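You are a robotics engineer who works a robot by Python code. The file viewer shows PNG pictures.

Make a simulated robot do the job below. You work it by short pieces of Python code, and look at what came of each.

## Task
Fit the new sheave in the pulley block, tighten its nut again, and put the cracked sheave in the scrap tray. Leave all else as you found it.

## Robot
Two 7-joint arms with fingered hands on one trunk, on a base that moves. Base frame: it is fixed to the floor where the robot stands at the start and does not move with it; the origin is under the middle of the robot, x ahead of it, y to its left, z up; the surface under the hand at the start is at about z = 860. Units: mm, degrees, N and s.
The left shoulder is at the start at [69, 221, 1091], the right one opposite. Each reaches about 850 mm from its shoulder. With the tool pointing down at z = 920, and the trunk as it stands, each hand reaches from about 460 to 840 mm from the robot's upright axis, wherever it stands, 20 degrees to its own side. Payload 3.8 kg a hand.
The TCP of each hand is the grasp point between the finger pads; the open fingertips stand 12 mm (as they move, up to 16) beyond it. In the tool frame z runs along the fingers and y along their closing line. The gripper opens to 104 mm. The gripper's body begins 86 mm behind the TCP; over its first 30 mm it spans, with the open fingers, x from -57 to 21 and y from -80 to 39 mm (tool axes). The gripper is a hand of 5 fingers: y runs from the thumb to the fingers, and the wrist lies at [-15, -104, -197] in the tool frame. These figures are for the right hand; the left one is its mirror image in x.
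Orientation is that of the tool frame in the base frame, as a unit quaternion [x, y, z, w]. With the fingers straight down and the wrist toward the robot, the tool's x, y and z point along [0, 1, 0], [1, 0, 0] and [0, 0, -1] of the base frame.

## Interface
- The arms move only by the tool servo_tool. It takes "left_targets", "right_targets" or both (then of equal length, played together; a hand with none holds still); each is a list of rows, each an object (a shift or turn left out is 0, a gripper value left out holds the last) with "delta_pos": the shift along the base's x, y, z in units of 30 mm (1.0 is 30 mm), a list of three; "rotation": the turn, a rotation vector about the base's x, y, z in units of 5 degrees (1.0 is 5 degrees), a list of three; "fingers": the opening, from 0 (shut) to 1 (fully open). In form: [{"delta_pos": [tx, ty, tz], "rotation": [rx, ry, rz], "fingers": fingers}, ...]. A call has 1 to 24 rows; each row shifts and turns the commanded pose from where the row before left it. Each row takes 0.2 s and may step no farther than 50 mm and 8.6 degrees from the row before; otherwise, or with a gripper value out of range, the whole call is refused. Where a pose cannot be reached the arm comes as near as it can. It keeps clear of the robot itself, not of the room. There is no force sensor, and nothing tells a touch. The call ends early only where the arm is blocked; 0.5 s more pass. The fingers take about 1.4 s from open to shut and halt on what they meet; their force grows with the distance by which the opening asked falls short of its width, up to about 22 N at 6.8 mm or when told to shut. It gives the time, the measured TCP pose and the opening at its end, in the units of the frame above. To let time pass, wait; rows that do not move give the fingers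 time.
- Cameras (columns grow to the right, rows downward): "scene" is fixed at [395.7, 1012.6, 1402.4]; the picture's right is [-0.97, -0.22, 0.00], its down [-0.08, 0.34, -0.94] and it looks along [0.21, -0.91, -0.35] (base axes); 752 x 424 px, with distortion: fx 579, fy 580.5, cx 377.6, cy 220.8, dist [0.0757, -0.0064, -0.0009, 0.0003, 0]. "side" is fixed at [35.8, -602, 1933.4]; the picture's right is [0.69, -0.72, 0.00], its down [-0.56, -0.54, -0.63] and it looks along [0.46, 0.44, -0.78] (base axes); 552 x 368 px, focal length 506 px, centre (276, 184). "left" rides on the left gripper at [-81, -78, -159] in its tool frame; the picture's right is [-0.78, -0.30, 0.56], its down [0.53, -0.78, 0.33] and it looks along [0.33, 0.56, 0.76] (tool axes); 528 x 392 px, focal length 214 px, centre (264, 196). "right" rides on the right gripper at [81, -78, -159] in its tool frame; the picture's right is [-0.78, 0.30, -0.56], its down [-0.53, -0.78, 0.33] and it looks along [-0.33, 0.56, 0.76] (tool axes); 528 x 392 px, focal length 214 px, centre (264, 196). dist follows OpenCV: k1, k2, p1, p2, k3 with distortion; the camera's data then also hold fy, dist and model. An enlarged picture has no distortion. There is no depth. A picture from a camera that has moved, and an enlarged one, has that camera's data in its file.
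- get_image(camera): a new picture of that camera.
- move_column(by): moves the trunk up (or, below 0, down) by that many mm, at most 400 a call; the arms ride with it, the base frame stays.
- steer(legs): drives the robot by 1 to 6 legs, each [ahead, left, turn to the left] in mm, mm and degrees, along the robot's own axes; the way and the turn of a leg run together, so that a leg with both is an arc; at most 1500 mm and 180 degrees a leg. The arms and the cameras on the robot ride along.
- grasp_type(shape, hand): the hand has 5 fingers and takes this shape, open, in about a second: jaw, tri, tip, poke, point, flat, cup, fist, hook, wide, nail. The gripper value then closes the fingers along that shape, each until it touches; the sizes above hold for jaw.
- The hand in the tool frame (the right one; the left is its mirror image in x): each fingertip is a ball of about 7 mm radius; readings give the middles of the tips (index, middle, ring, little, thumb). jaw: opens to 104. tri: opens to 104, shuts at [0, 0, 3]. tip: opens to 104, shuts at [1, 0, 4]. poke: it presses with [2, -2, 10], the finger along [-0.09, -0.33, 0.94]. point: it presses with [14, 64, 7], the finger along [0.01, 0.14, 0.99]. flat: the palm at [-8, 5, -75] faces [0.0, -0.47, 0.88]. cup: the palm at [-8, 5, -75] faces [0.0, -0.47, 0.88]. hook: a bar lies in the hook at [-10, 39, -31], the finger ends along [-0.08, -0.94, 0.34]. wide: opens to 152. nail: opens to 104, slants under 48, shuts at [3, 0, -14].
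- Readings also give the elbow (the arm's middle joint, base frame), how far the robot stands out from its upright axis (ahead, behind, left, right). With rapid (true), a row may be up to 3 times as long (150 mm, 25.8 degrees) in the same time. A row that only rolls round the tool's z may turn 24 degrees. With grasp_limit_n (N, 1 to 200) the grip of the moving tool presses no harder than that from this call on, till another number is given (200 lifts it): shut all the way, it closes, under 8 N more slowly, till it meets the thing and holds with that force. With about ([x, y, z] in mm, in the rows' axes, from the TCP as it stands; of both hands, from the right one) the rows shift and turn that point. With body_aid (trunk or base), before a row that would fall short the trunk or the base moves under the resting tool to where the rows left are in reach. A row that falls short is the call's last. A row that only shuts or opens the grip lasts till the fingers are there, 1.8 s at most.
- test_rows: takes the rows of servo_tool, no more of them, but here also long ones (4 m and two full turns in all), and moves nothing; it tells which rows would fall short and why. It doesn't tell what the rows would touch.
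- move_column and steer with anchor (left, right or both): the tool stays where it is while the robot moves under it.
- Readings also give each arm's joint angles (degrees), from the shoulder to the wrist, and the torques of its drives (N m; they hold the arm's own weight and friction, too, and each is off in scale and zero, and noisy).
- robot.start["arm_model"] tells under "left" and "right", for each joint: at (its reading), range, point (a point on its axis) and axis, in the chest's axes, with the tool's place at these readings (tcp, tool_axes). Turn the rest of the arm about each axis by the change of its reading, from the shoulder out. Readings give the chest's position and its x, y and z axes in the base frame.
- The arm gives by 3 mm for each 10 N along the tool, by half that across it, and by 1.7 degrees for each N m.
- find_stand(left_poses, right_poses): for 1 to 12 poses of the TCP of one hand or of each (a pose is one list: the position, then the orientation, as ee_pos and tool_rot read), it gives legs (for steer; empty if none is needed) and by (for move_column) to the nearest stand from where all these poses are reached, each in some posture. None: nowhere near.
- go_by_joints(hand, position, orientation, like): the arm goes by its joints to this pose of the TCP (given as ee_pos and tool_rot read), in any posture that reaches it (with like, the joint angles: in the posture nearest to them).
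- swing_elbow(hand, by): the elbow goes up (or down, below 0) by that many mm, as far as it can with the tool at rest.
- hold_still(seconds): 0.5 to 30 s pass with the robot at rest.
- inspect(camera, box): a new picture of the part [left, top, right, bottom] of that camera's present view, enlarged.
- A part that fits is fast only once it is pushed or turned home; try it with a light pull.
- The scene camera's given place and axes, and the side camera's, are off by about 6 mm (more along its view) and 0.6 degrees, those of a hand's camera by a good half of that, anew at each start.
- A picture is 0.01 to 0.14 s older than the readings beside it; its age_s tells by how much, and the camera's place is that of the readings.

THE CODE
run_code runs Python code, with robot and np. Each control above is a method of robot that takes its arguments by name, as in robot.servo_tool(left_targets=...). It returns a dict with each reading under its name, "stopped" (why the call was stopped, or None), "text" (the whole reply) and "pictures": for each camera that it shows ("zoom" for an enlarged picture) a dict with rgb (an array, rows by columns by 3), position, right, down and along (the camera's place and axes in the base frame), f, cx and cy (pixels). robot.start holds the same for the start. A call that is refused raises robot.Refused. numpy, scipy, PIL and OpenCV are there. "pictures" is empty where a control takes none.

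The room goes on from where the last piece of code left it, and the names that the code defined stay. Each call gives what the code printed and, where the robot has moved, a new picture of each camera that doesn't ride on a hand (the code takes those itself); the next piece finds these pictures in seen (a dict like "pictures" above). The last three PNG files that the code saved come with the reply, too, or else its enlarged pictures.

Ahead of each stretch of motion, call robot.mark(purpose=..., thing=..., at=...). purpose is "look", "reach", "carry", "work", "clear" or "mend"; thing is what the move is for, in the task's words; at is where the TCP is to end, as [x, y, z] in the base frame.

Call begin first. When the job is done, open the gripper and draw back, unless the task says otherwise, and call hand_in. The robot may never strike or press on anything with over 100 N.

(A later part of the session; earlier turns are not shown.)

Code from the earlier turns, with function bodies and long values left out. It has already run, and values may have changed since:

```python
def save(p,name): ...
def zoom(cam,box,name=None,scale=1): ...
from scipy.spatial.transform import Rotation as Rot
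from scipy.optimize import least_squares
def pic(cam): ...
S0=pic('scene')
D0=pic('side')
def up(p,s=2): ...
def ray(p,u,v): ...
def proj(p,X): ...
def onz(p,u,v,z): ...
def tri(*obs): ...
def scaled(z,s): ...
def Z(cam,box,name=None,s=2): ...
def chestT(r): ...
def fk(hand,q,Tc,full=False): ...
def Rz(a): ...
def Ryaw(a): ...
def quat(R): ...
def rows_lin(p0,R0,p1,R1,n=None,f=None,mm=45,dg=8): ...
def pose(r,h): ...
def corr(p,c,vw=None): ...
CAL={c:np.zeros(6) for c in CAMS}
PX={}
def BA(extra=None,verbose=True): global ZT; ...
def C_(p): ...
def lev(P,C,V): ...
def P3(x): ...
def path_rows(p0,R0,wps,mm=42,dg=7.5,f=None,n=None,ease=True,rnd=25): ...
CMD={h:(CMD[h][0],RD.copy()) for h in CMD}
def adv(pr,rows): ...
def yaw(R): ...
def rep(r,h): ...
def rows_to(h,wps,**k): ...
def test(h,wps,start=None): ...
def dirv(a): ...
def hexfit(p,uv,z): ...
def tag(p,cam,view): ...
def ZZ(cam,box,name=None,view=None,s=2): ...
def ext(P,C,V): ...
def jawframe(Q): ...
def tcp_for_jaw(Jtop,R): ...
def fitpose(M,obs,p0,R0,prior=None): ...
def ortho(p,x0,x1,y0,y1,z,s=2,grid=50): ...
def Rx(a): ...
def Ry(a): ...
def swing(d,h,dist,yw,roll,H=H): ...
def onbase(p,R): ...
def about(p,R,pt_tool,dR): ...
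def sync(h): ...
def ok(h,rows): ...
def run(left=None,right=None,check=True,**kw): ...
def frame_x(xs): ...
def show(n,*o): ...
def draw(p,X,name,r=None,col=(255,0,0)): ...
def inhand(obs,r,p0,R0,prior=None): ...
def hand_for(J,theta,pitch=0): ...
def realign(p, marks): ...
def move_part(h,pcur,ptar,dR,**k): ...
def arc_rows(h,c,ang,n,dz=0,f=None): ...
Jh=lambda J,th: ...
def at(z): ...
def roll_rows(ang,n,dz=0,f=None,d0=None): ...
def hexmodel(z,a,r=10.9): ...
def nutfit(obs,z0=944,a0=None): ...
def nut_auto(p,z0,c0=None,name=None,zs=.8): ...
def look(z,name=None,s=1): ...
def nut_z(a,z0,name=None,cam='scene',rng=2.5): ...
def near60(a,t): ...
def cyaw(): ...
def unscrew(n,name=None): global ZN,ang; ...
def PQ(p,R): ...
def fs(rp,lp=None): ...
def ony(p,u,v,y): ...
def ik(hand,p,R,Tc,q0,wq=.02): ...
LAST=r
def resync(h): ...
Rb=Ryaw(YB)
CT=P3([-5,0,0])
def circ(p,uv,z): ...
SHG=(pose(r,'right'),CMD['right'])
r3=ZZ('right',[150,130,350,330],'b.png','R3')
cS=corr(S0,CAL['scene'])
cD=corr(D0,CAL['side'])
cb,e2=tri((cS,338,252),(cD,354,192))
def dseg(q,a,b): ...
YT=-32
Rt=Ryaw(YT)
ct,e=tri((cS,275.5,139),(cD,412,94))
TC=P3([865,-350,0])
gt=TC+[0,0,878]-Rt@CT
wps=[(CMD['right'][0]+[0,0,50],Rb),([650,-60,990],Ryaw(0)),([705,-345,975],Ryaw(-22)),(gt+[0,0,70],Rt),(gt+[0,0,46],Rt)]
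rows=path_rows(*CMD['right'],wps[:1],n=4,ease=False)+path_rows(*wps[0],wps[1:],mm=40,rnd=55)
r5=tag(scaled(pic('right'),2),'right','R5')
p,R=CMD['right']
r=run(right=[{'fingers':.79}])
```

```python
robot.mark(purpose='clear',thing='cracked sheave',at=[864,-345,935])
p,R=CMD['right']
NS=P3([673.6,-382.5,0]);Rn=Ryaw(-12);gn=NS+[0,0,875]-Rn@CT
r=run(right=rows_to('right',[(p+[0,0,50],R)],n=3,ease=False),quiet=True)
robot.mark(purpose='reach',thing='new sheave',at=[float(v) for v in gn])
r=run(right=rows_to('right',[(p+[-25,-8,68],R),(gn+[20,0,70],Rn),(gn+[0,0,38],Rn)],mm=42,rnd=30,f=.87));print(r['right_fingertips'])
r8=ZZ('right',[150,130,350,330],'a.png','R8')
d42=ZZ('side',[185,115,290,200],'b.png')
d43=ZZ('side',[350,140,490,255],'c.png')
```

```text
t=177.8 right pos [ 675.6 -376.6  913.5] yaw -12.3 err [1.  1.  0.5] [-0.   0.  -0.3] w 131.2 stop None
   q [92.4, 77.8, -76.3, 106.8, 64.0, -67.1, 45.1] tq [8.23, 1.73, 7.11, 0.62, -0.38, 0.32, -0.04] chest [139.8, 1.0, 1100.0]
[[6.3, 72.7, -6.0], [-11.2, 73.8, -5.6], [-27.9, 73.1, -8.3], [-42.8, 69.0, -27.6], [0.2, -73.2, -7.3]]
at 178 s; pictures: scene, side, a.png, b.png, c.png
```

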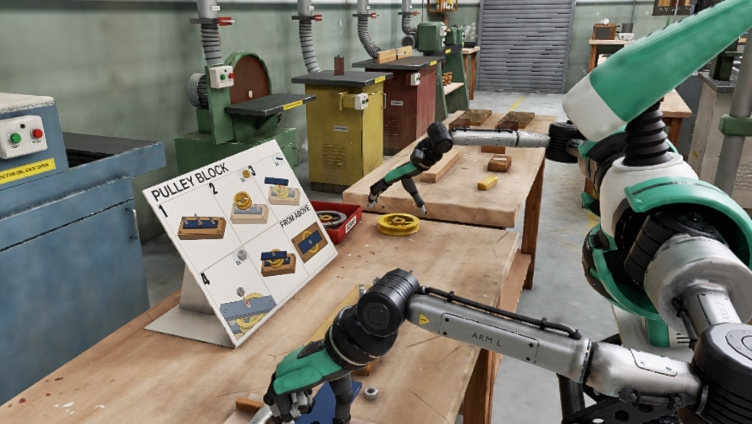

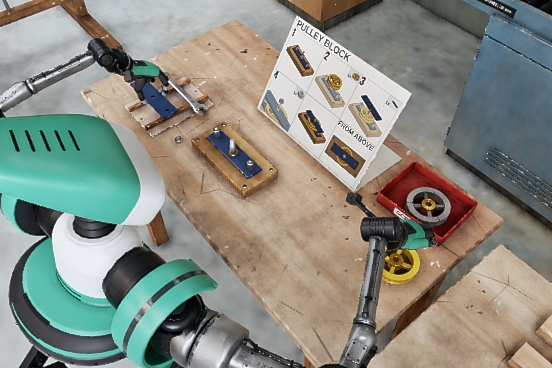

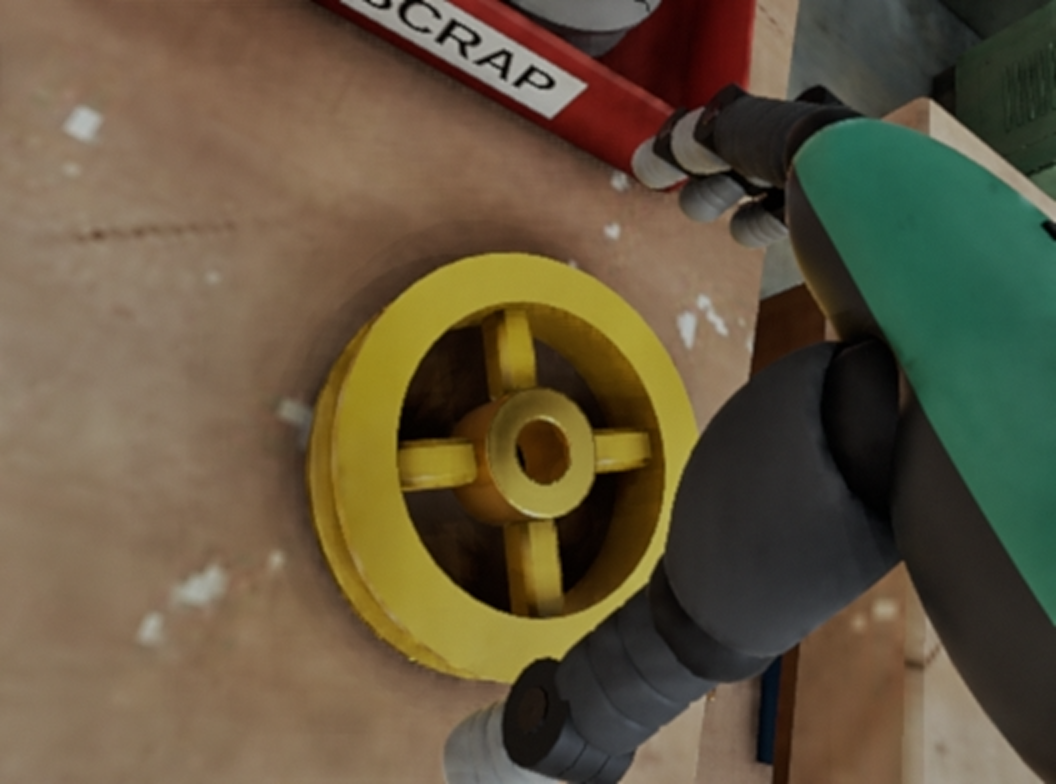

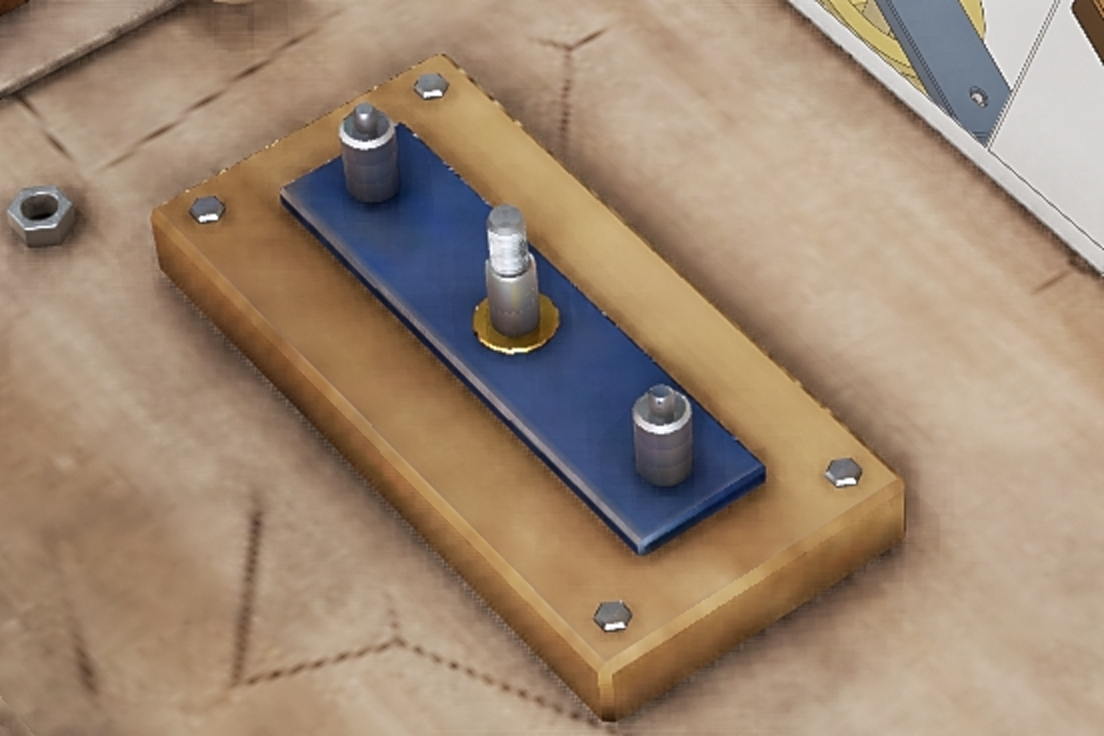

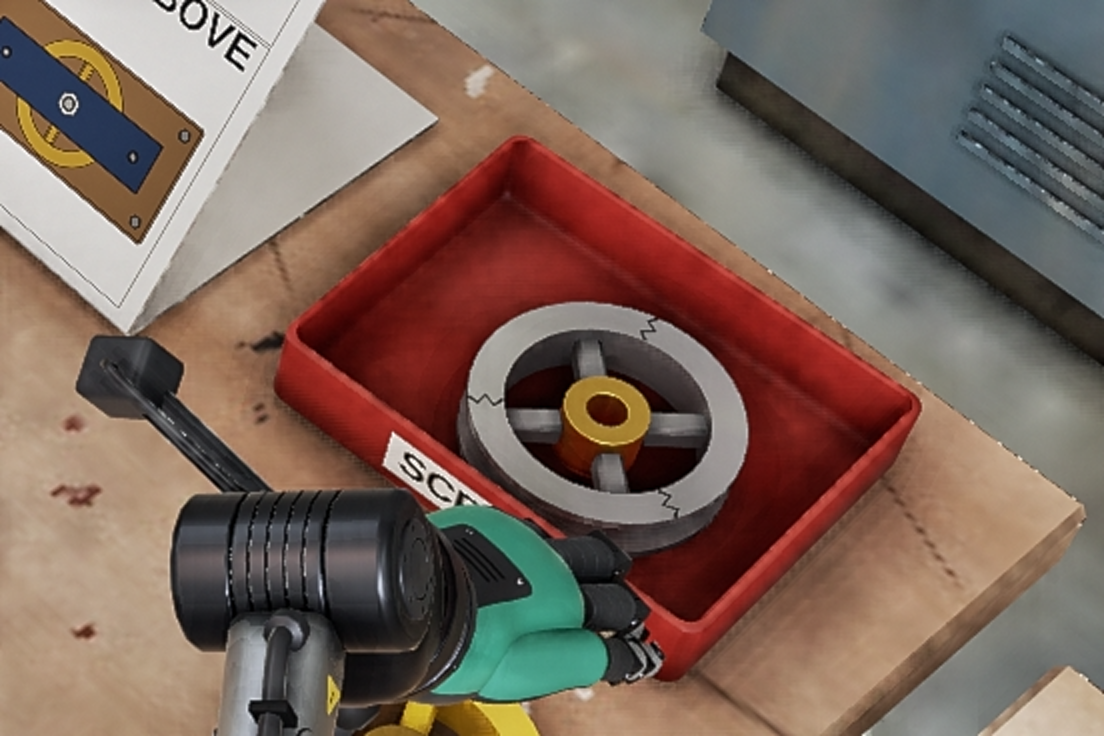

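```python
c=corr(r8,CAL['right']);h=onz(c,542,452,883.7);print(h,circ(c,[(398,450),(520,302),(664,470),(540,617),(435,345),(445,583)],883.7),onz(c,84,124,859.7),PX['t_w2'])
gn=P3([h[0],h[1],875])-Rn@P3([-5.3,0,0])
pm,Rm=pose(LAST,'right');pc,Rc=CMD['right']
r=run(right=rows_to('right',[(pc+(gn-pm)+[.3,.3,0],Rc)],n=4))
r=run(right=[{'fingers':0}],grasp_limit_n=20);print(r['right_fingertips'])
r9=ZZ('right',[150,130,350,330],'a.png','R9');g9=pose(r,'right')
```

```text
[ 670.9 -382.4  883.7] (array([ 671.1, -382.6]), np.float64(40.5), array([-0.5,  0.5, -0. , -0.7, -0.4,  1.1])) [ 723.8 -254.4  859.7] [ 725.7 -253.7  859.7]
t=179.1 right pos [ 671.8 -377.2  874.6] yaw -12.3 err [0.4 0.7 0.1] [-0.1  0.1 -0.3] w 131.2 stop None
   q [88.2, 78.6, -78.0, 107.4, 60.7, -62.4, 47.5] tq [7.82, 2.45, 7.08, 0.9, -0.55, 0.42, 0.0] chest [139.8, 1.1, 1100.0]
t=181.0 right pos [ 671.7 -376.8  876.5] yaw -12.2 err [0.3 1.1 2. ] [ 0.1 -0.1 -0.2] w 97.4 stop None
   q [88.4, 78.6, -77.9, 107.4, 60.8, -62.4, 47.4] tq [6.78, 1.64, 5.49, 0.37, -0.03, -0.04, -0.16] chest [139.5, 1.4, 1100.1]
[[7.3, 60.3, 1.9], [-10.9, 57.6, 3.6], [-28.1, 54.1, 0.0], [-42.5, 52.1, -16.9], [0.6, -61.4, 1.2]]
at 181 s; pictures: scene, side, a.png
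```

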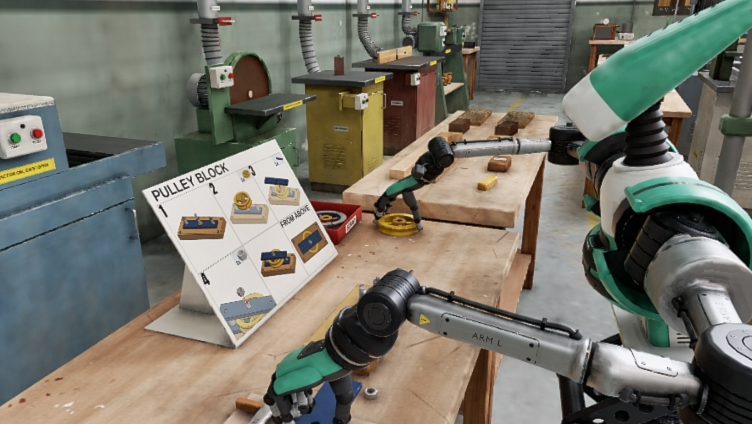

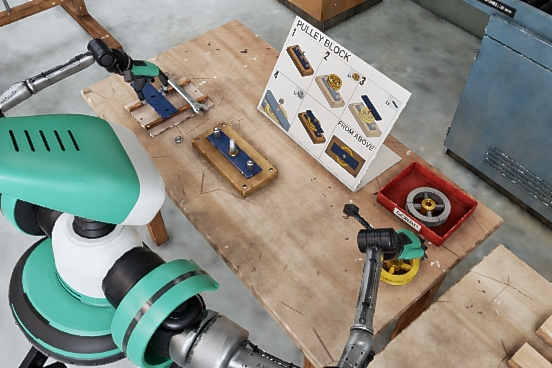

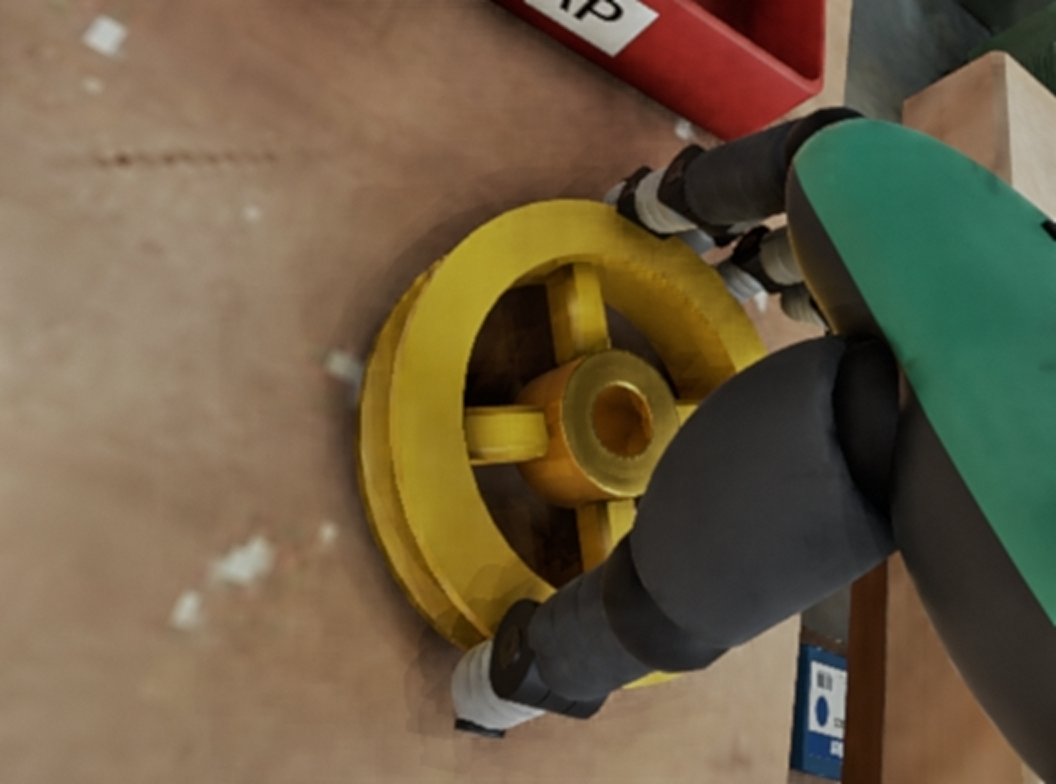

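```python
c=corr(r9,CAL['right']);hb=onz(c,621,421,883.7);hT=(hb-g9[0])@g9[1];print(hb,hT)
c3=corr(r3,CAL['right']);print('old grip, stud in tool',(onz(c3,685,391,946.7)-SHG[0][0])@SHG[0][1])
robot.mark(purpose='carry',thing='new sheave',at=[632,141,916])
p,R=CMD['right']
ph=at(946.7+9+24)-Rb@hT;print(ph)
r=run(right=rows_to('right',[(p+[0,0,45],R),([650,-200,975],Ryaw(-2)),(ph+[0,-60,18],Rb),(ph+[0,0,14],Rb),(ph,Rb)],mm=42,rnd=50));print(r['right_fingertips'])
r10=ZZ('right',[150,130,350,330],'a.png','R10')
d44=ZZ('side',[195,105,275,175],'b.png')
s44=ZZ('scene',[315,245,415,315],'c.png')
```

```text
[ 669.8 -382.5  883.7] [-6.  -0.6 -7.2]
old grip, stud in tool [ -3.3  -1.9 -31.3]
[632.9 141.8 972.5]
t=184.5 right pos [633.4 142.7 973.2] yaw 10.0 err [0.5 0.9 0.7] [-0.1 -0.2 -0. ] w 97.0 stop None
   q [106.7, 3.7, -81.8, 87.4, 58.8, -87.6, 72.4] tq [12.92, 0.85, 8.1, 0.19, -1.17, 0.32, 0.03] chest [139.2, 0.6, 1098.2]
[[6.1, 57.4, 2.2], [-10.7, 58.9, 3.4], [-27.8, 55.8, 1.2], [-42.5, 52.1, -16.9], [0.3, -59.3, 1.1]]
at 185 s; pictures: scene, side, a.png, b.png, c.png
```

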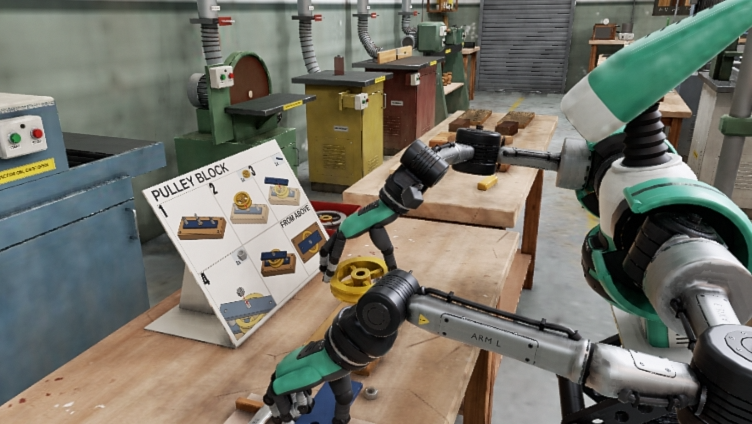

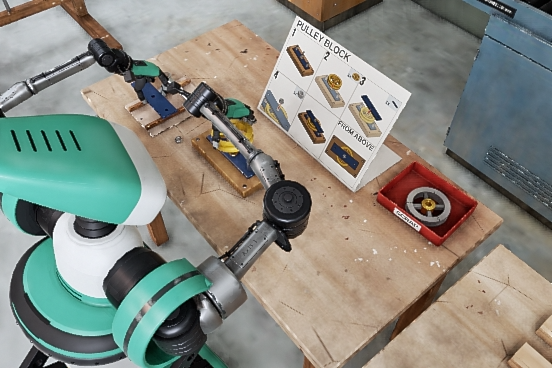

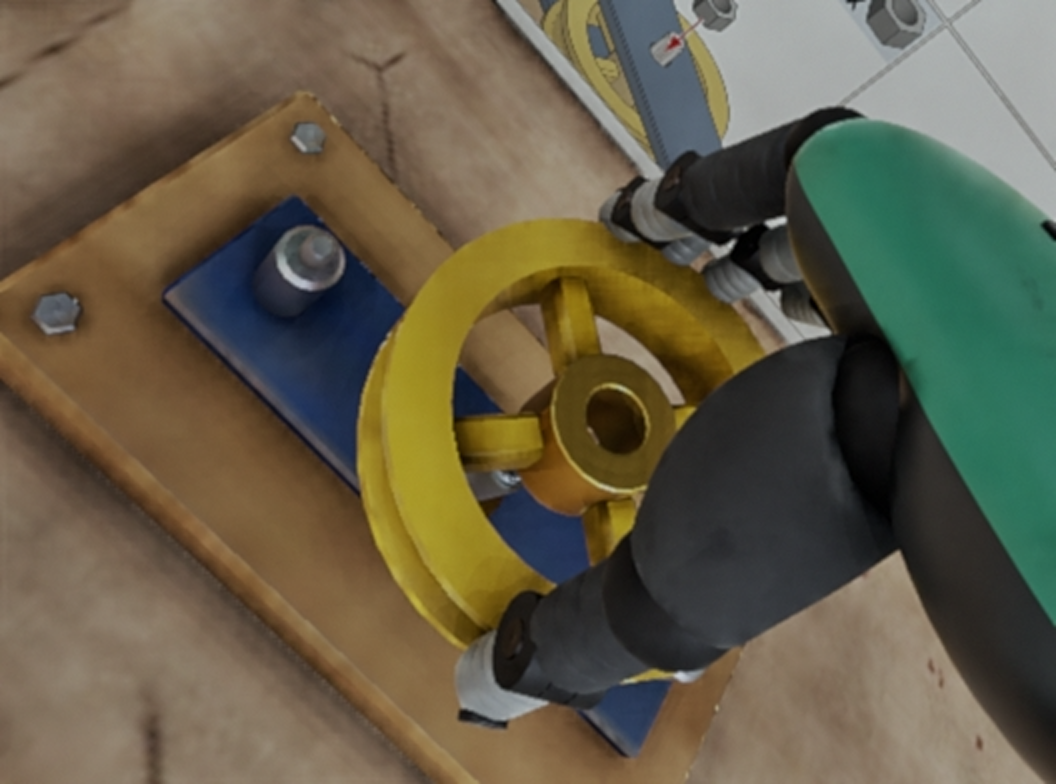

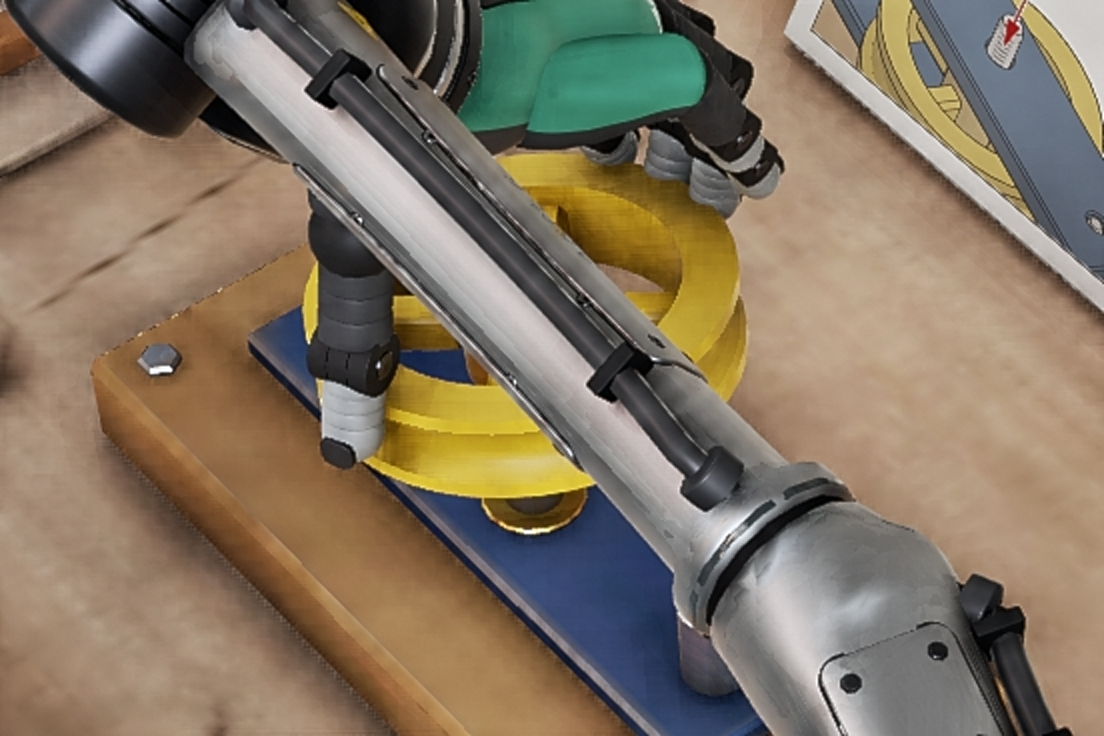

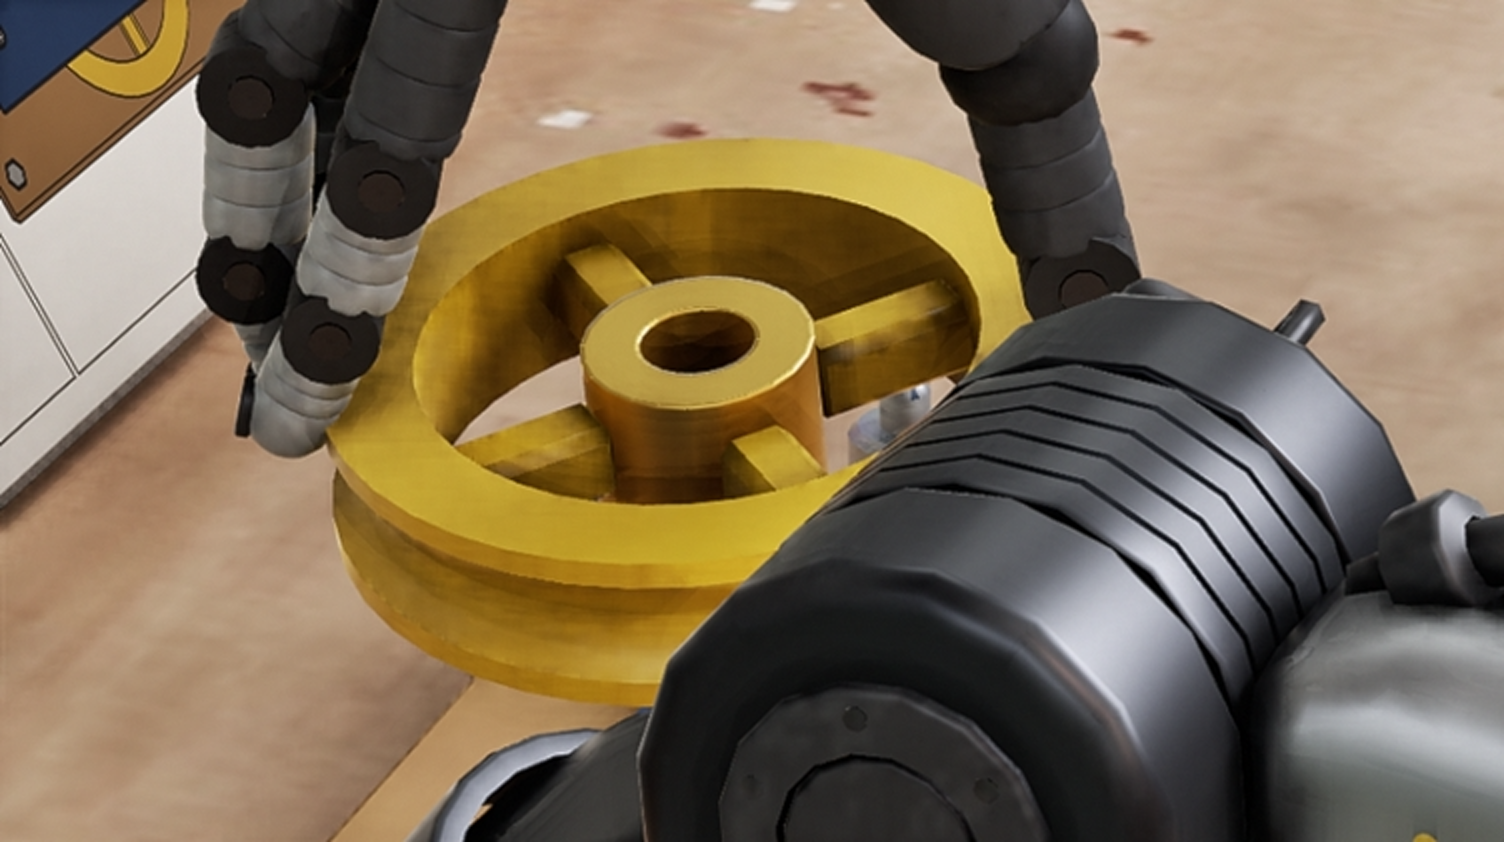

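```python
cr=realign(corr(r10,CAL['right']),[(PX['pinL'],320,244),(PX['bLn'],56,312),(PX['bLf'],308,136)]);cs=C_(s44)
def ringfit(obs,c0):
    def res(x):
        n=np.array([x[3],x[4],1]);n/=np.linalg.norm(n);r=[]
        for p,rad,uv in obs:
            for u,v in uv:
                o,d=ray(p,u,v);q=o+d*((x[:3]-o)@n)/(d@n)
                if rad==0:r+=list((q-x[:3])*2)
                else:r.append(np.linalg.norm(q-x[:3])-rad)
        return r
    s=least_squares(res,np.r_[c0,0,0]);n=np.r_[s.x[3:],1];return s.x[:3],n/np.linalg.norm(n),np.round(s.fun,1)
cc,nn,e=ringfit([(cr,0,[(614,422)]),(cr,40.7,[(453,400),(575,267),(480,315),(490,520),(555,582)]),(cs,0,[(698,341)]),(cs,40.7,[(414,370),(735,188),(980,330),(660,504),(470,271),(452,443),(900,220)])],[633,136,978])
print(cc,np.round(nn,3).tolist(),np.degrees(np.arccos(nn[2])),e)
pm,Rm=pose(LAST,'right');print('bottom',cc-24*nn,'tips below top',[round((cc-(pm+Rm@P3(t)))@nn,1) for t in LAST['right_fingertips']])
```

```text
cam shift [-0.  -0.5 -0. ] res [ 0.  0.  0. -0. -0. -0.]
[635.8 135.7 974. ] [0.042, 0.153, 0.987] 9.139266512605507 [-1.4  0.5 -0.  -0.3  0.  -0.1 -0.4 -0.3  0.4 -0.1 -0.   0.4  0.2 -0.3 -0.2  0.4  0.1  0.1]
bottom [634.8 132.  950.3] tips below top [np.float64(-3.0), np.float64(0.5), np.float64(0.9), np.float64(-14.6), np.float64(5.1)]
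at 185 s; pictures: none, as the robot has not moved
```

```python
bb=cc-24*nn
axr=np.cross(nn,[0,0,1]);dRf=Rot.from_rotvec(axr/np.linalg.norm(axr)*np.arccos(nn[2]))
dRh=Rot.from_rotvec(dRf.as_rotvec()*.55).as_matrix()
w=[move_part('right',bb,at(948.5),dRh),move_part('right',bb,at(944),Rot.from_rotvec(dRf.as_rotvec()*.8).as_matrix()),move_part('right',bb,at(935),dRf.as_matrix())]
rows=path_rows(*CMD['right'],w[:1],n=2)+path_rows(*w[0],w[1:2],n=2)+path_rows(*w[1],w[2:],n=2)
r=run(right=rows);print(r['right_fingertips'])
r11=ZZ('right',[150,130,350,330],'a.png','R11')
s45=ZZ('scene',[315,250,415,320],'c.png')
```

```text
t=186.2 right pos [630.8 141.3 958.4] yaw 9.7 err [ 0.5 -0.7 -0.1] [-0.1 -0.   0. ] w 97.1 stop None
   q [102.6, 10.0, -82.2, 96.1, 53.5, -80.9, 79.4] tq [13.67, 0.1, 8.64, 0.02, -1.1, 0.32, -0.08] chest [139.5, 0.3, 1099.3]
[[7.0, 57.7, 3.1], [-10.7, 58.9, 3.4], [-27.8, 55.8, 1.2], [-42.5, 52.1, -16.9], [0.8, -58.3, 0.6]]
at 186 s; pictures: scene, side, a.png, c.png
```

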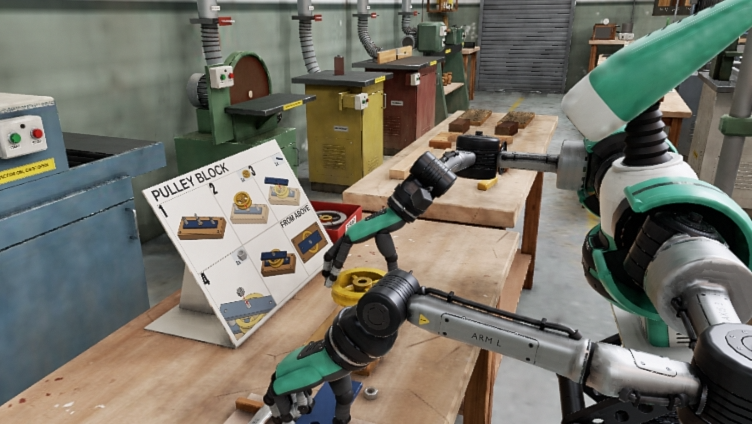

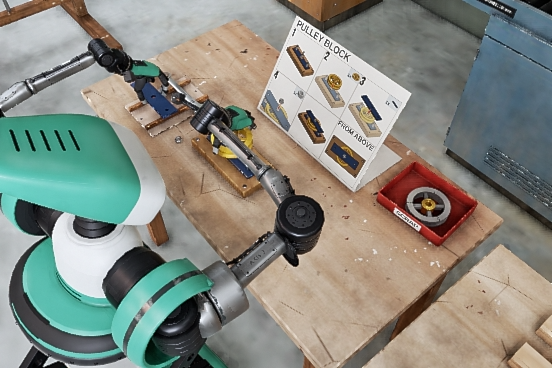

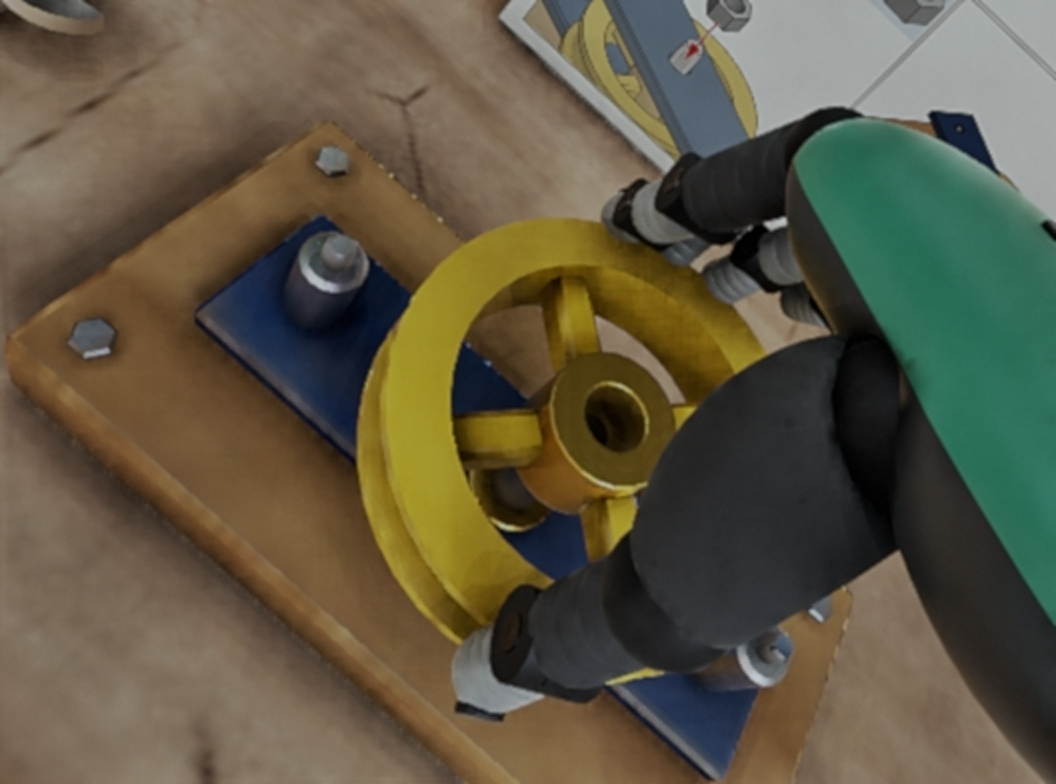

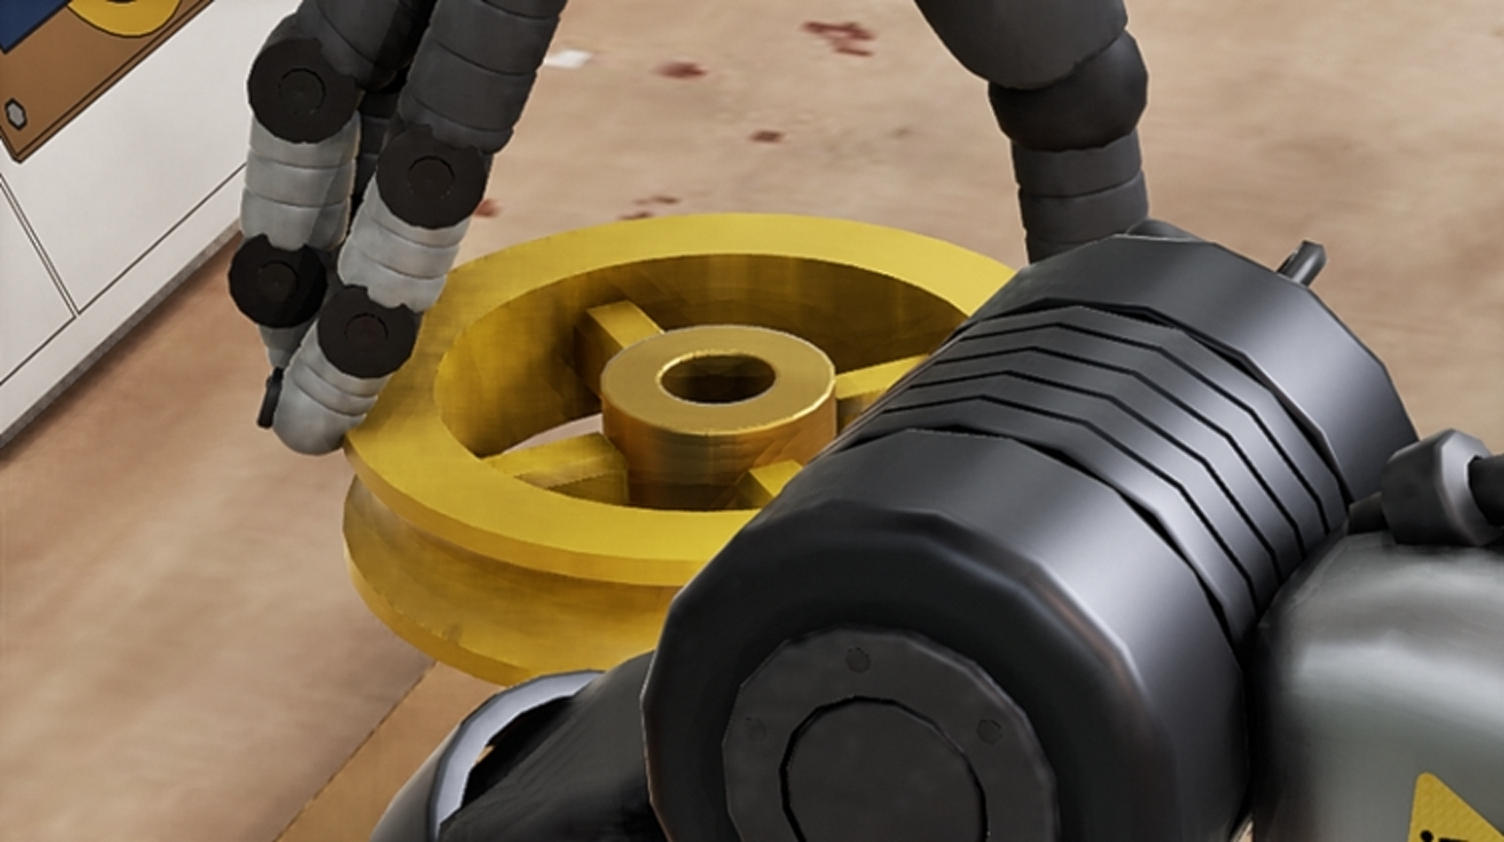

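```python
print(CMD['right'], pose(LAST,'right'))
print(LAST['text'])
```

```text
(array([630.3, 142. , 958.5]), array([[-0.2,  1. ,  0. ],
       [ 1. ,  0.2,  0.2],
       [ 0.1,  0.1, -1. ]])) (array([630.8, 141.3, 958.4]), array([[-0.2,  1. ,  0. ],
       [ 1. ,  0.2,  0.2],
       [ 0.1,  0.1, -1. ]]))
time_s: 186.2
left_ee_pos: [612.4, 455.4, 918.4]
left_tool_rot: [0.749, 0.662, -0.003, 0.002]
left_width: 40.6
left_shape: tri
left_fingertips: [[-9.0, 27.5, 4.0], [8.8, 27.7, 3.8], [24.7, -4.0, -64.1], [36.9, -5.1, -71.2], [-0.1, -30.7, 2.6]]
left_joint angles: [118.0, 95.2, -100.9, 105.7, 87.7, -58.3, 4.3]
left_joint torques: [9.51, -4.5, 10.66, 0.31, 0.35, 1.68, -0.13]
left_elbow: [182.9, 514.3, 1088.4]
right_ee_pos: [630.8, 141.3, 958.4]
right_tool_rot: [0.641, 0.764, 0.072, -0.033]
right_width: 97.1
right_shape: wide
right_fingertips: [[7.0, 57.7, 3.1], [-10.7, 58.9, 3.4], [-27.8, 55.8, 1.2], [-42.5, 52.1, -16.9], [0.8, -58.3, 0.6]]
right_joint angles: [102.6, 10.0, -82.2, 96.1, 53.5, -80.9, 79.4]
right_joint torques: [13.67, 0.1, 8.64, 0.02, -1.1, 0.32, -0.08]
right_elbow: [471.0, -242.7, 1099.6]
right joints allow a turn about the tool's z of: [90.0, -140.0]
trunk travel left (down, up): [-175.0, 281.0]
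robot x, y, heading: [109.9, -2.2, 0.2]
stands out: [598.0, 355.0, 571.0, 298.0]
chest position: [139.5, 0.3, 1099.3]
chest axes: [[0.9783, -0.0001, -0.207], [0.0, 1.0, -0.0007], [0.207, 0.0007, 0.9783]]
at 186 s; pictures: none, as the robot has not moved
```

```python
np.set_printoptions(precision=3,suppress=True)
r12=ZZ('right',[150,130,350,330],'a.png')
print(proj(C_(tag(seen['scene'],'scene','scene')) if 'tag' in globals() else seen['scene'],[[633,136,950]]))
print(proj(seen['side'],[[633,136,950]]))
print(s45.keys(), s45['f'],s45['cx'],s45['cy'])
```

```text
[[362.356 286.153]]
[[231.289 143.054]]
dict_keys(['position', 'right', 'down', 'along', 'f', 'cx', 'cy', 'age_s', 'rgb', 'cam', 'view']) 6992.8 903.6 -352.2
at 186 s; pictures: a.png
```

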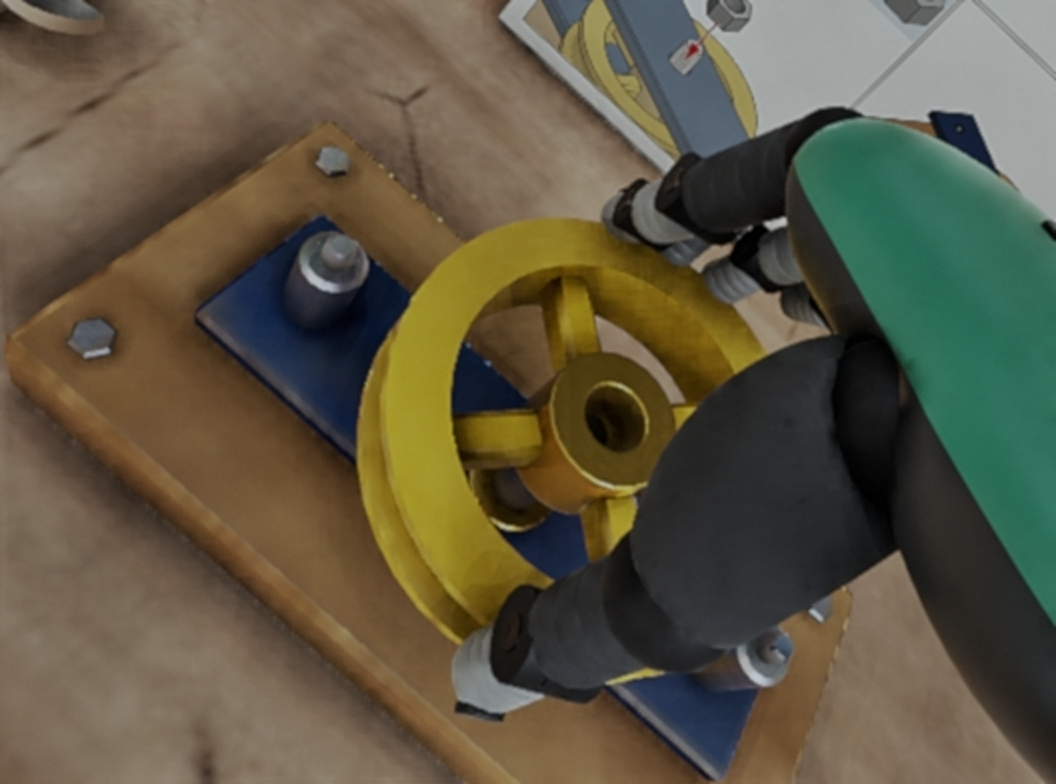

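```python
s46=ZZ('scene',[320,255,410,325],'a.png')
d46=ZZ('side',[195,110,275,175],'b.png')
print(PX)
q=realign(C_(r12),[(PX['pinL'],338,246),(PX['bLn'],92,336),(PX['bLf'],332,160)])
```

```text
{'stud': array([633.287, 135.788, 946.658]), 'pinR': array([623.814,  58.526, 932.986]), 'pinL': array([642.6  , 213.331, 932.996]), 'bRn': array([575.259,  32.403, 891.767]), 'bLn': array([601.431, 250.293, 891.705]), 'bRf': array([664.331,  21.44 , 891.87 ]), 'cRf': array([645.335,  36.331, 932.833]), 'cRn': array([597.294,  41.563, 932.6  ]), 'cLn': array([620.996, 235.077, 932.794]), 'cLf': array([669.31 , 228.981, 932.601]), 'crack': array([579.719, 146.758, 923.764]), 't_w1': array([ 750.56 , -188.113,  859.708]), 't_w2': array([ 725.746, -253.706,  859.692]), 't_r1': array([ 727.094, -187.913,  859.756]), 't_r2': array([ 703.265, -161.515,  859.689]), 't_r3': array([ 746.646, -117.987,  859.723]), 't_r4': array([742.265, -69.45 , 859.696]), 't_r5': array([732.525, -65.879, 859.764]), 't_r6': array([ 651.687, -253.933,  859.775]), 't_w3': array([ 762.565, -410.326,  859.764]), 'card1': array([ 798.303, -157.191,  901.407]), 'card2': array([ 819.838, -159.677,  939.477]), 'card3': array([ 779.519, -167.821,  871.226]), 'lab1': array([ 790.247, -293.957,  891.932]), 'lab2': array([ 786.527, -373.672,  891.767]), 'hub': array([ 673.431, -382.173,  883.491]), 'railF': array([749.222, 382.788, 883.294]), 'boardF': array([748.49 , 349.132, 865.263]), 't_Y': array([537.904,  92.149, 859.711]), 'bLf': array([691.005, 239.845, 891.757]), 't_Y2': array([756.049, 243.181, 859.916]), 'card4': array([854.084, 215.579, 917.84 ]), 'card5': array([829.445, 230.104, 871.343]), 'jIF': array([703.896, 346.947, 885.688]), 'jIN': array([684.488, 343.83 , 886.285]), 'jTF': array([707.369, 326.412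, 885.623]), 'jTN': array([687.113, 323.236, 885.712]), 'rbolt': array([748.042, 434.07 , 866.172]), 'nine': array([698.462, 381.902, 885.571]), 'idx1': array([731.006, 427.666, 951.755]), 'thb1': array([681.735, 438.765, 951.883])}
cam shift [-0.352 -0.775  1.162] res [ 2. -1. -1.  1. -1. -0.]
at 186 s; pictures: a.png, b.png
```

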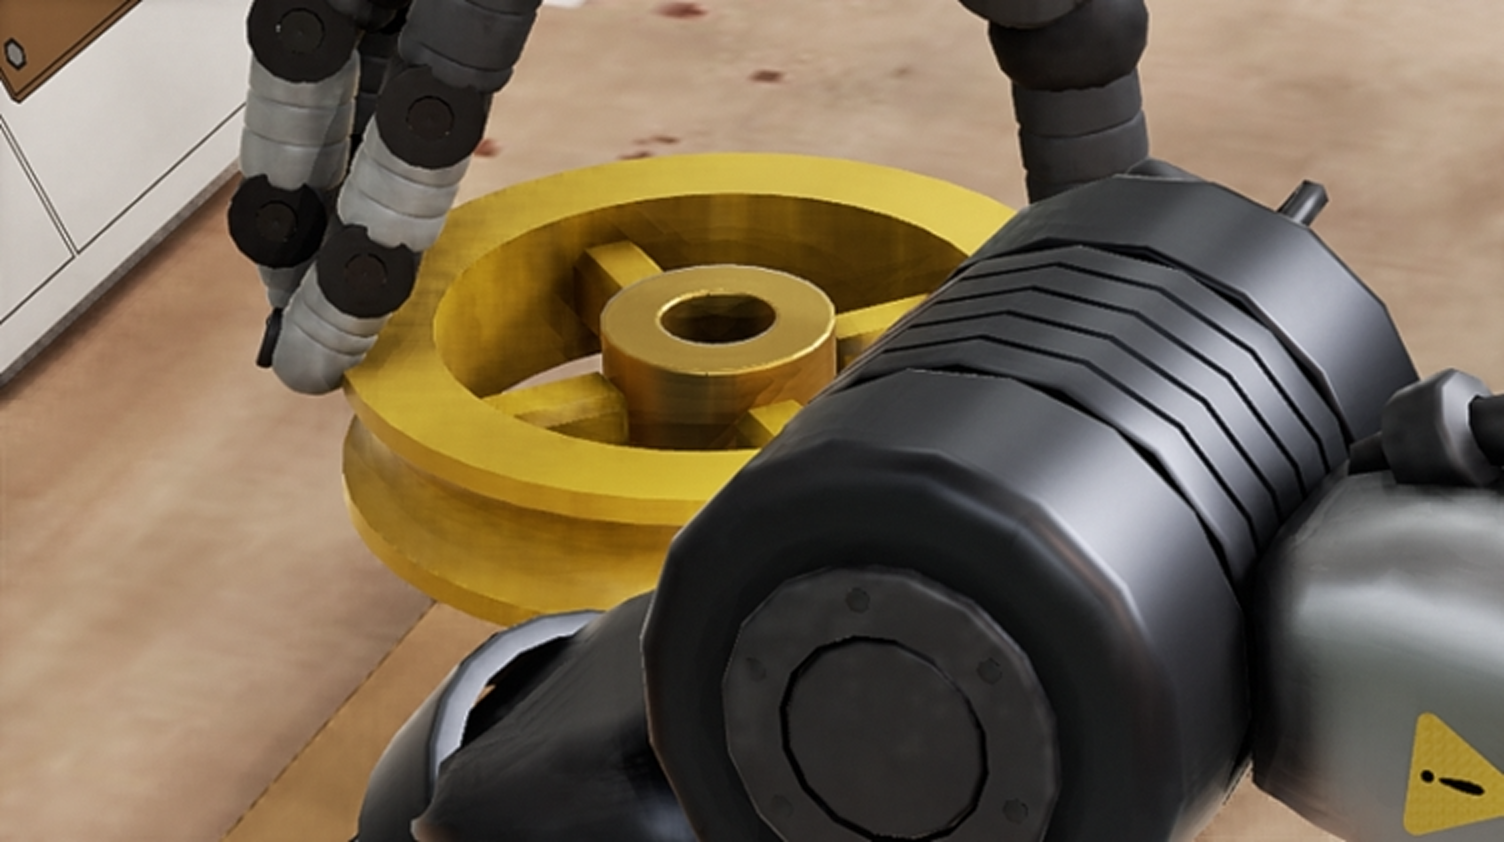

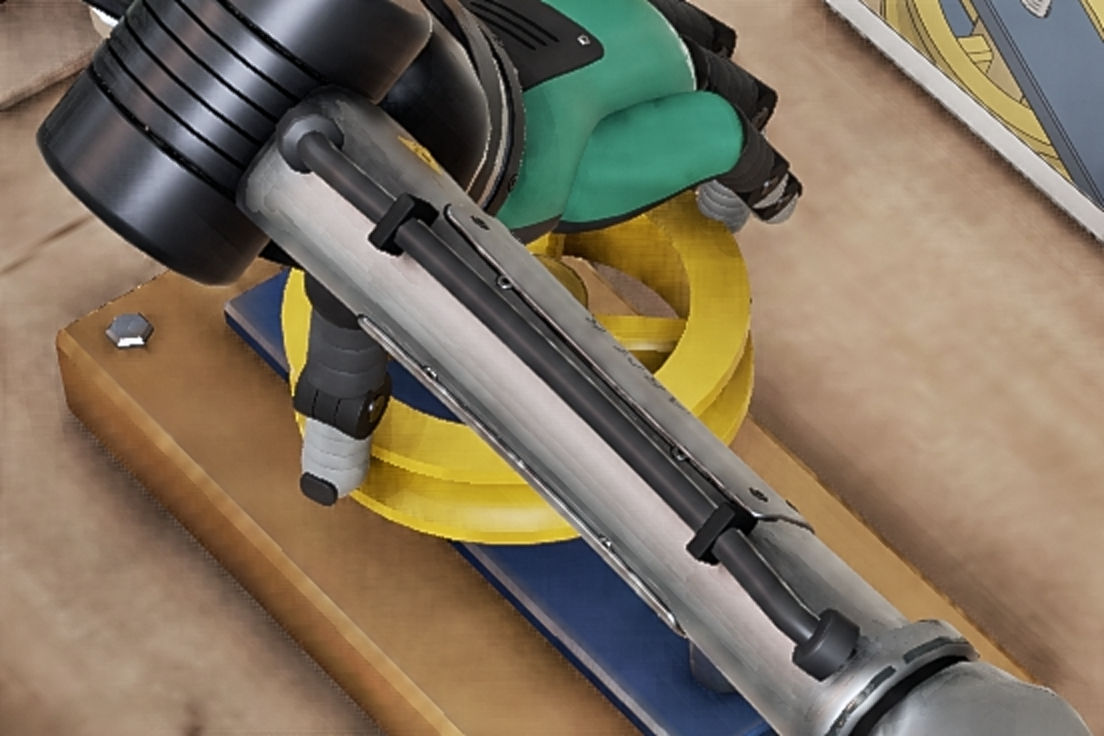

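```python
X,e=tri((q,615,420),(C_(s46),718,317));print(X,e)
sc=C_(s46)
obs=[(q,'o',[(547,218),(470,243),(418,292),(392,340),(381,405),(390,470),(420,540),(470,592),(740,322)]),
     (q,'i',[(565,264),(500,285),(465,335),(452,400),(462,470),(500,535),(660,287)]),
     (sc,'o',[(720,152),(560,175),(880,170),(1000,208),(380,408),(470,462),(580,491),(680,499)]),
     (sc,'i',[(715,193),(560,220),(450,285),(434,330),(470,392),(580,437),(700,450),(880,215),(960,251)]),
     (sc,'h',[(718,265),(601,318),(835,318),(718,375)]),
     (q,'h',[(605,352),(552,410),(620,487),(675,425)])]
def res(x):
    n=np.array([x[3],x[4],1]);n/=np.linalg.norm(n);r=[]
    for p,k,uv in obs:
        rad={'o':x[5],'i':x[6],'h':x[7]}[k]
        for u,v in uv:
            o,d=ray(p,u,v);w=o+d*((x[:3]-o)@n)/(d@n)
            r.append(np.linalg.norm(w-x[:3])-rad)
    return r
s=least_squares(res,np.r_[X,0,0,55,42,17]);print(s.x,np.degrees(s.x[3:5]),np.round(s.fun,1))
```

```text
[633.543 134.4   958.382] [0.1, 0.1]
[633.554 135.603 958.868   0.004   0.014  54.39   40.69   16.902] [0.245 0.79 ] [ 0.2 -0.3 -0.1  0.6  1.   0.8  0.5 -1.2 -0.8  0.2  0.6 -0.5 -0.9 -0.2 -0.1  1.4  0.8 -0.7 -0.5 -0.1 -0.6 -0.   0.3  0.2  0.4 -0.4 -0.1 -0.1  0.1 -0.3 -0.4
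 -0.1  0.3  0.1 -0.3  0.2  0.9 -0.4 -1.1 -0.1  0.7]
at 186 s; pictures: none, as the robot has not moved
```

```python
pc,Rc=CMD['right']
tg=pc+np.array([-0.2,0.5,-34.5])
robot.mark(purpose='carry',thing='new sheave',at=[float(v) for v in tg])
r=run(right=rows_to('right',[(tg,Rc)],n=10))
print(pose(LAST,'right'),LAST['right_width'],LAST['right_joint torques'])
r13=ZZ('right',[150,130,350,330],'a.png')
s47=ZZ('scene',[320,265,410,335],'b.png')
d47=ZZ('side',[195,115,275,180],'c.png')
```

```text
t=188.7 right pos [631.2 143.  924.9] yaw 9.7 err [1.051 0.505 0.915] [-0.062 -0.007  0.005] w 97.3 stop None
   q [99.4, 10.2, -84.5, 96.6, 49.8, -78.8, 81.0] tq [13.02, 0.29, 8.35, 0.62, -1.07, 0.22, -0.06] chest [139.6, 0.4, 1099.2]
(array([631.2, 143. , 924.9]), array([[-0.177,  0.983,  0.042],
       [ 0.974,  0.169,  0.152],
       [ 0.143,  0.068, -0.987]])) 97.3 [13.02, 0.29, 8.35, 0.62, -1.07, 0.22, -0.06]
at 189 s; pictures: scene, side, a.png, b.png, c.png
```

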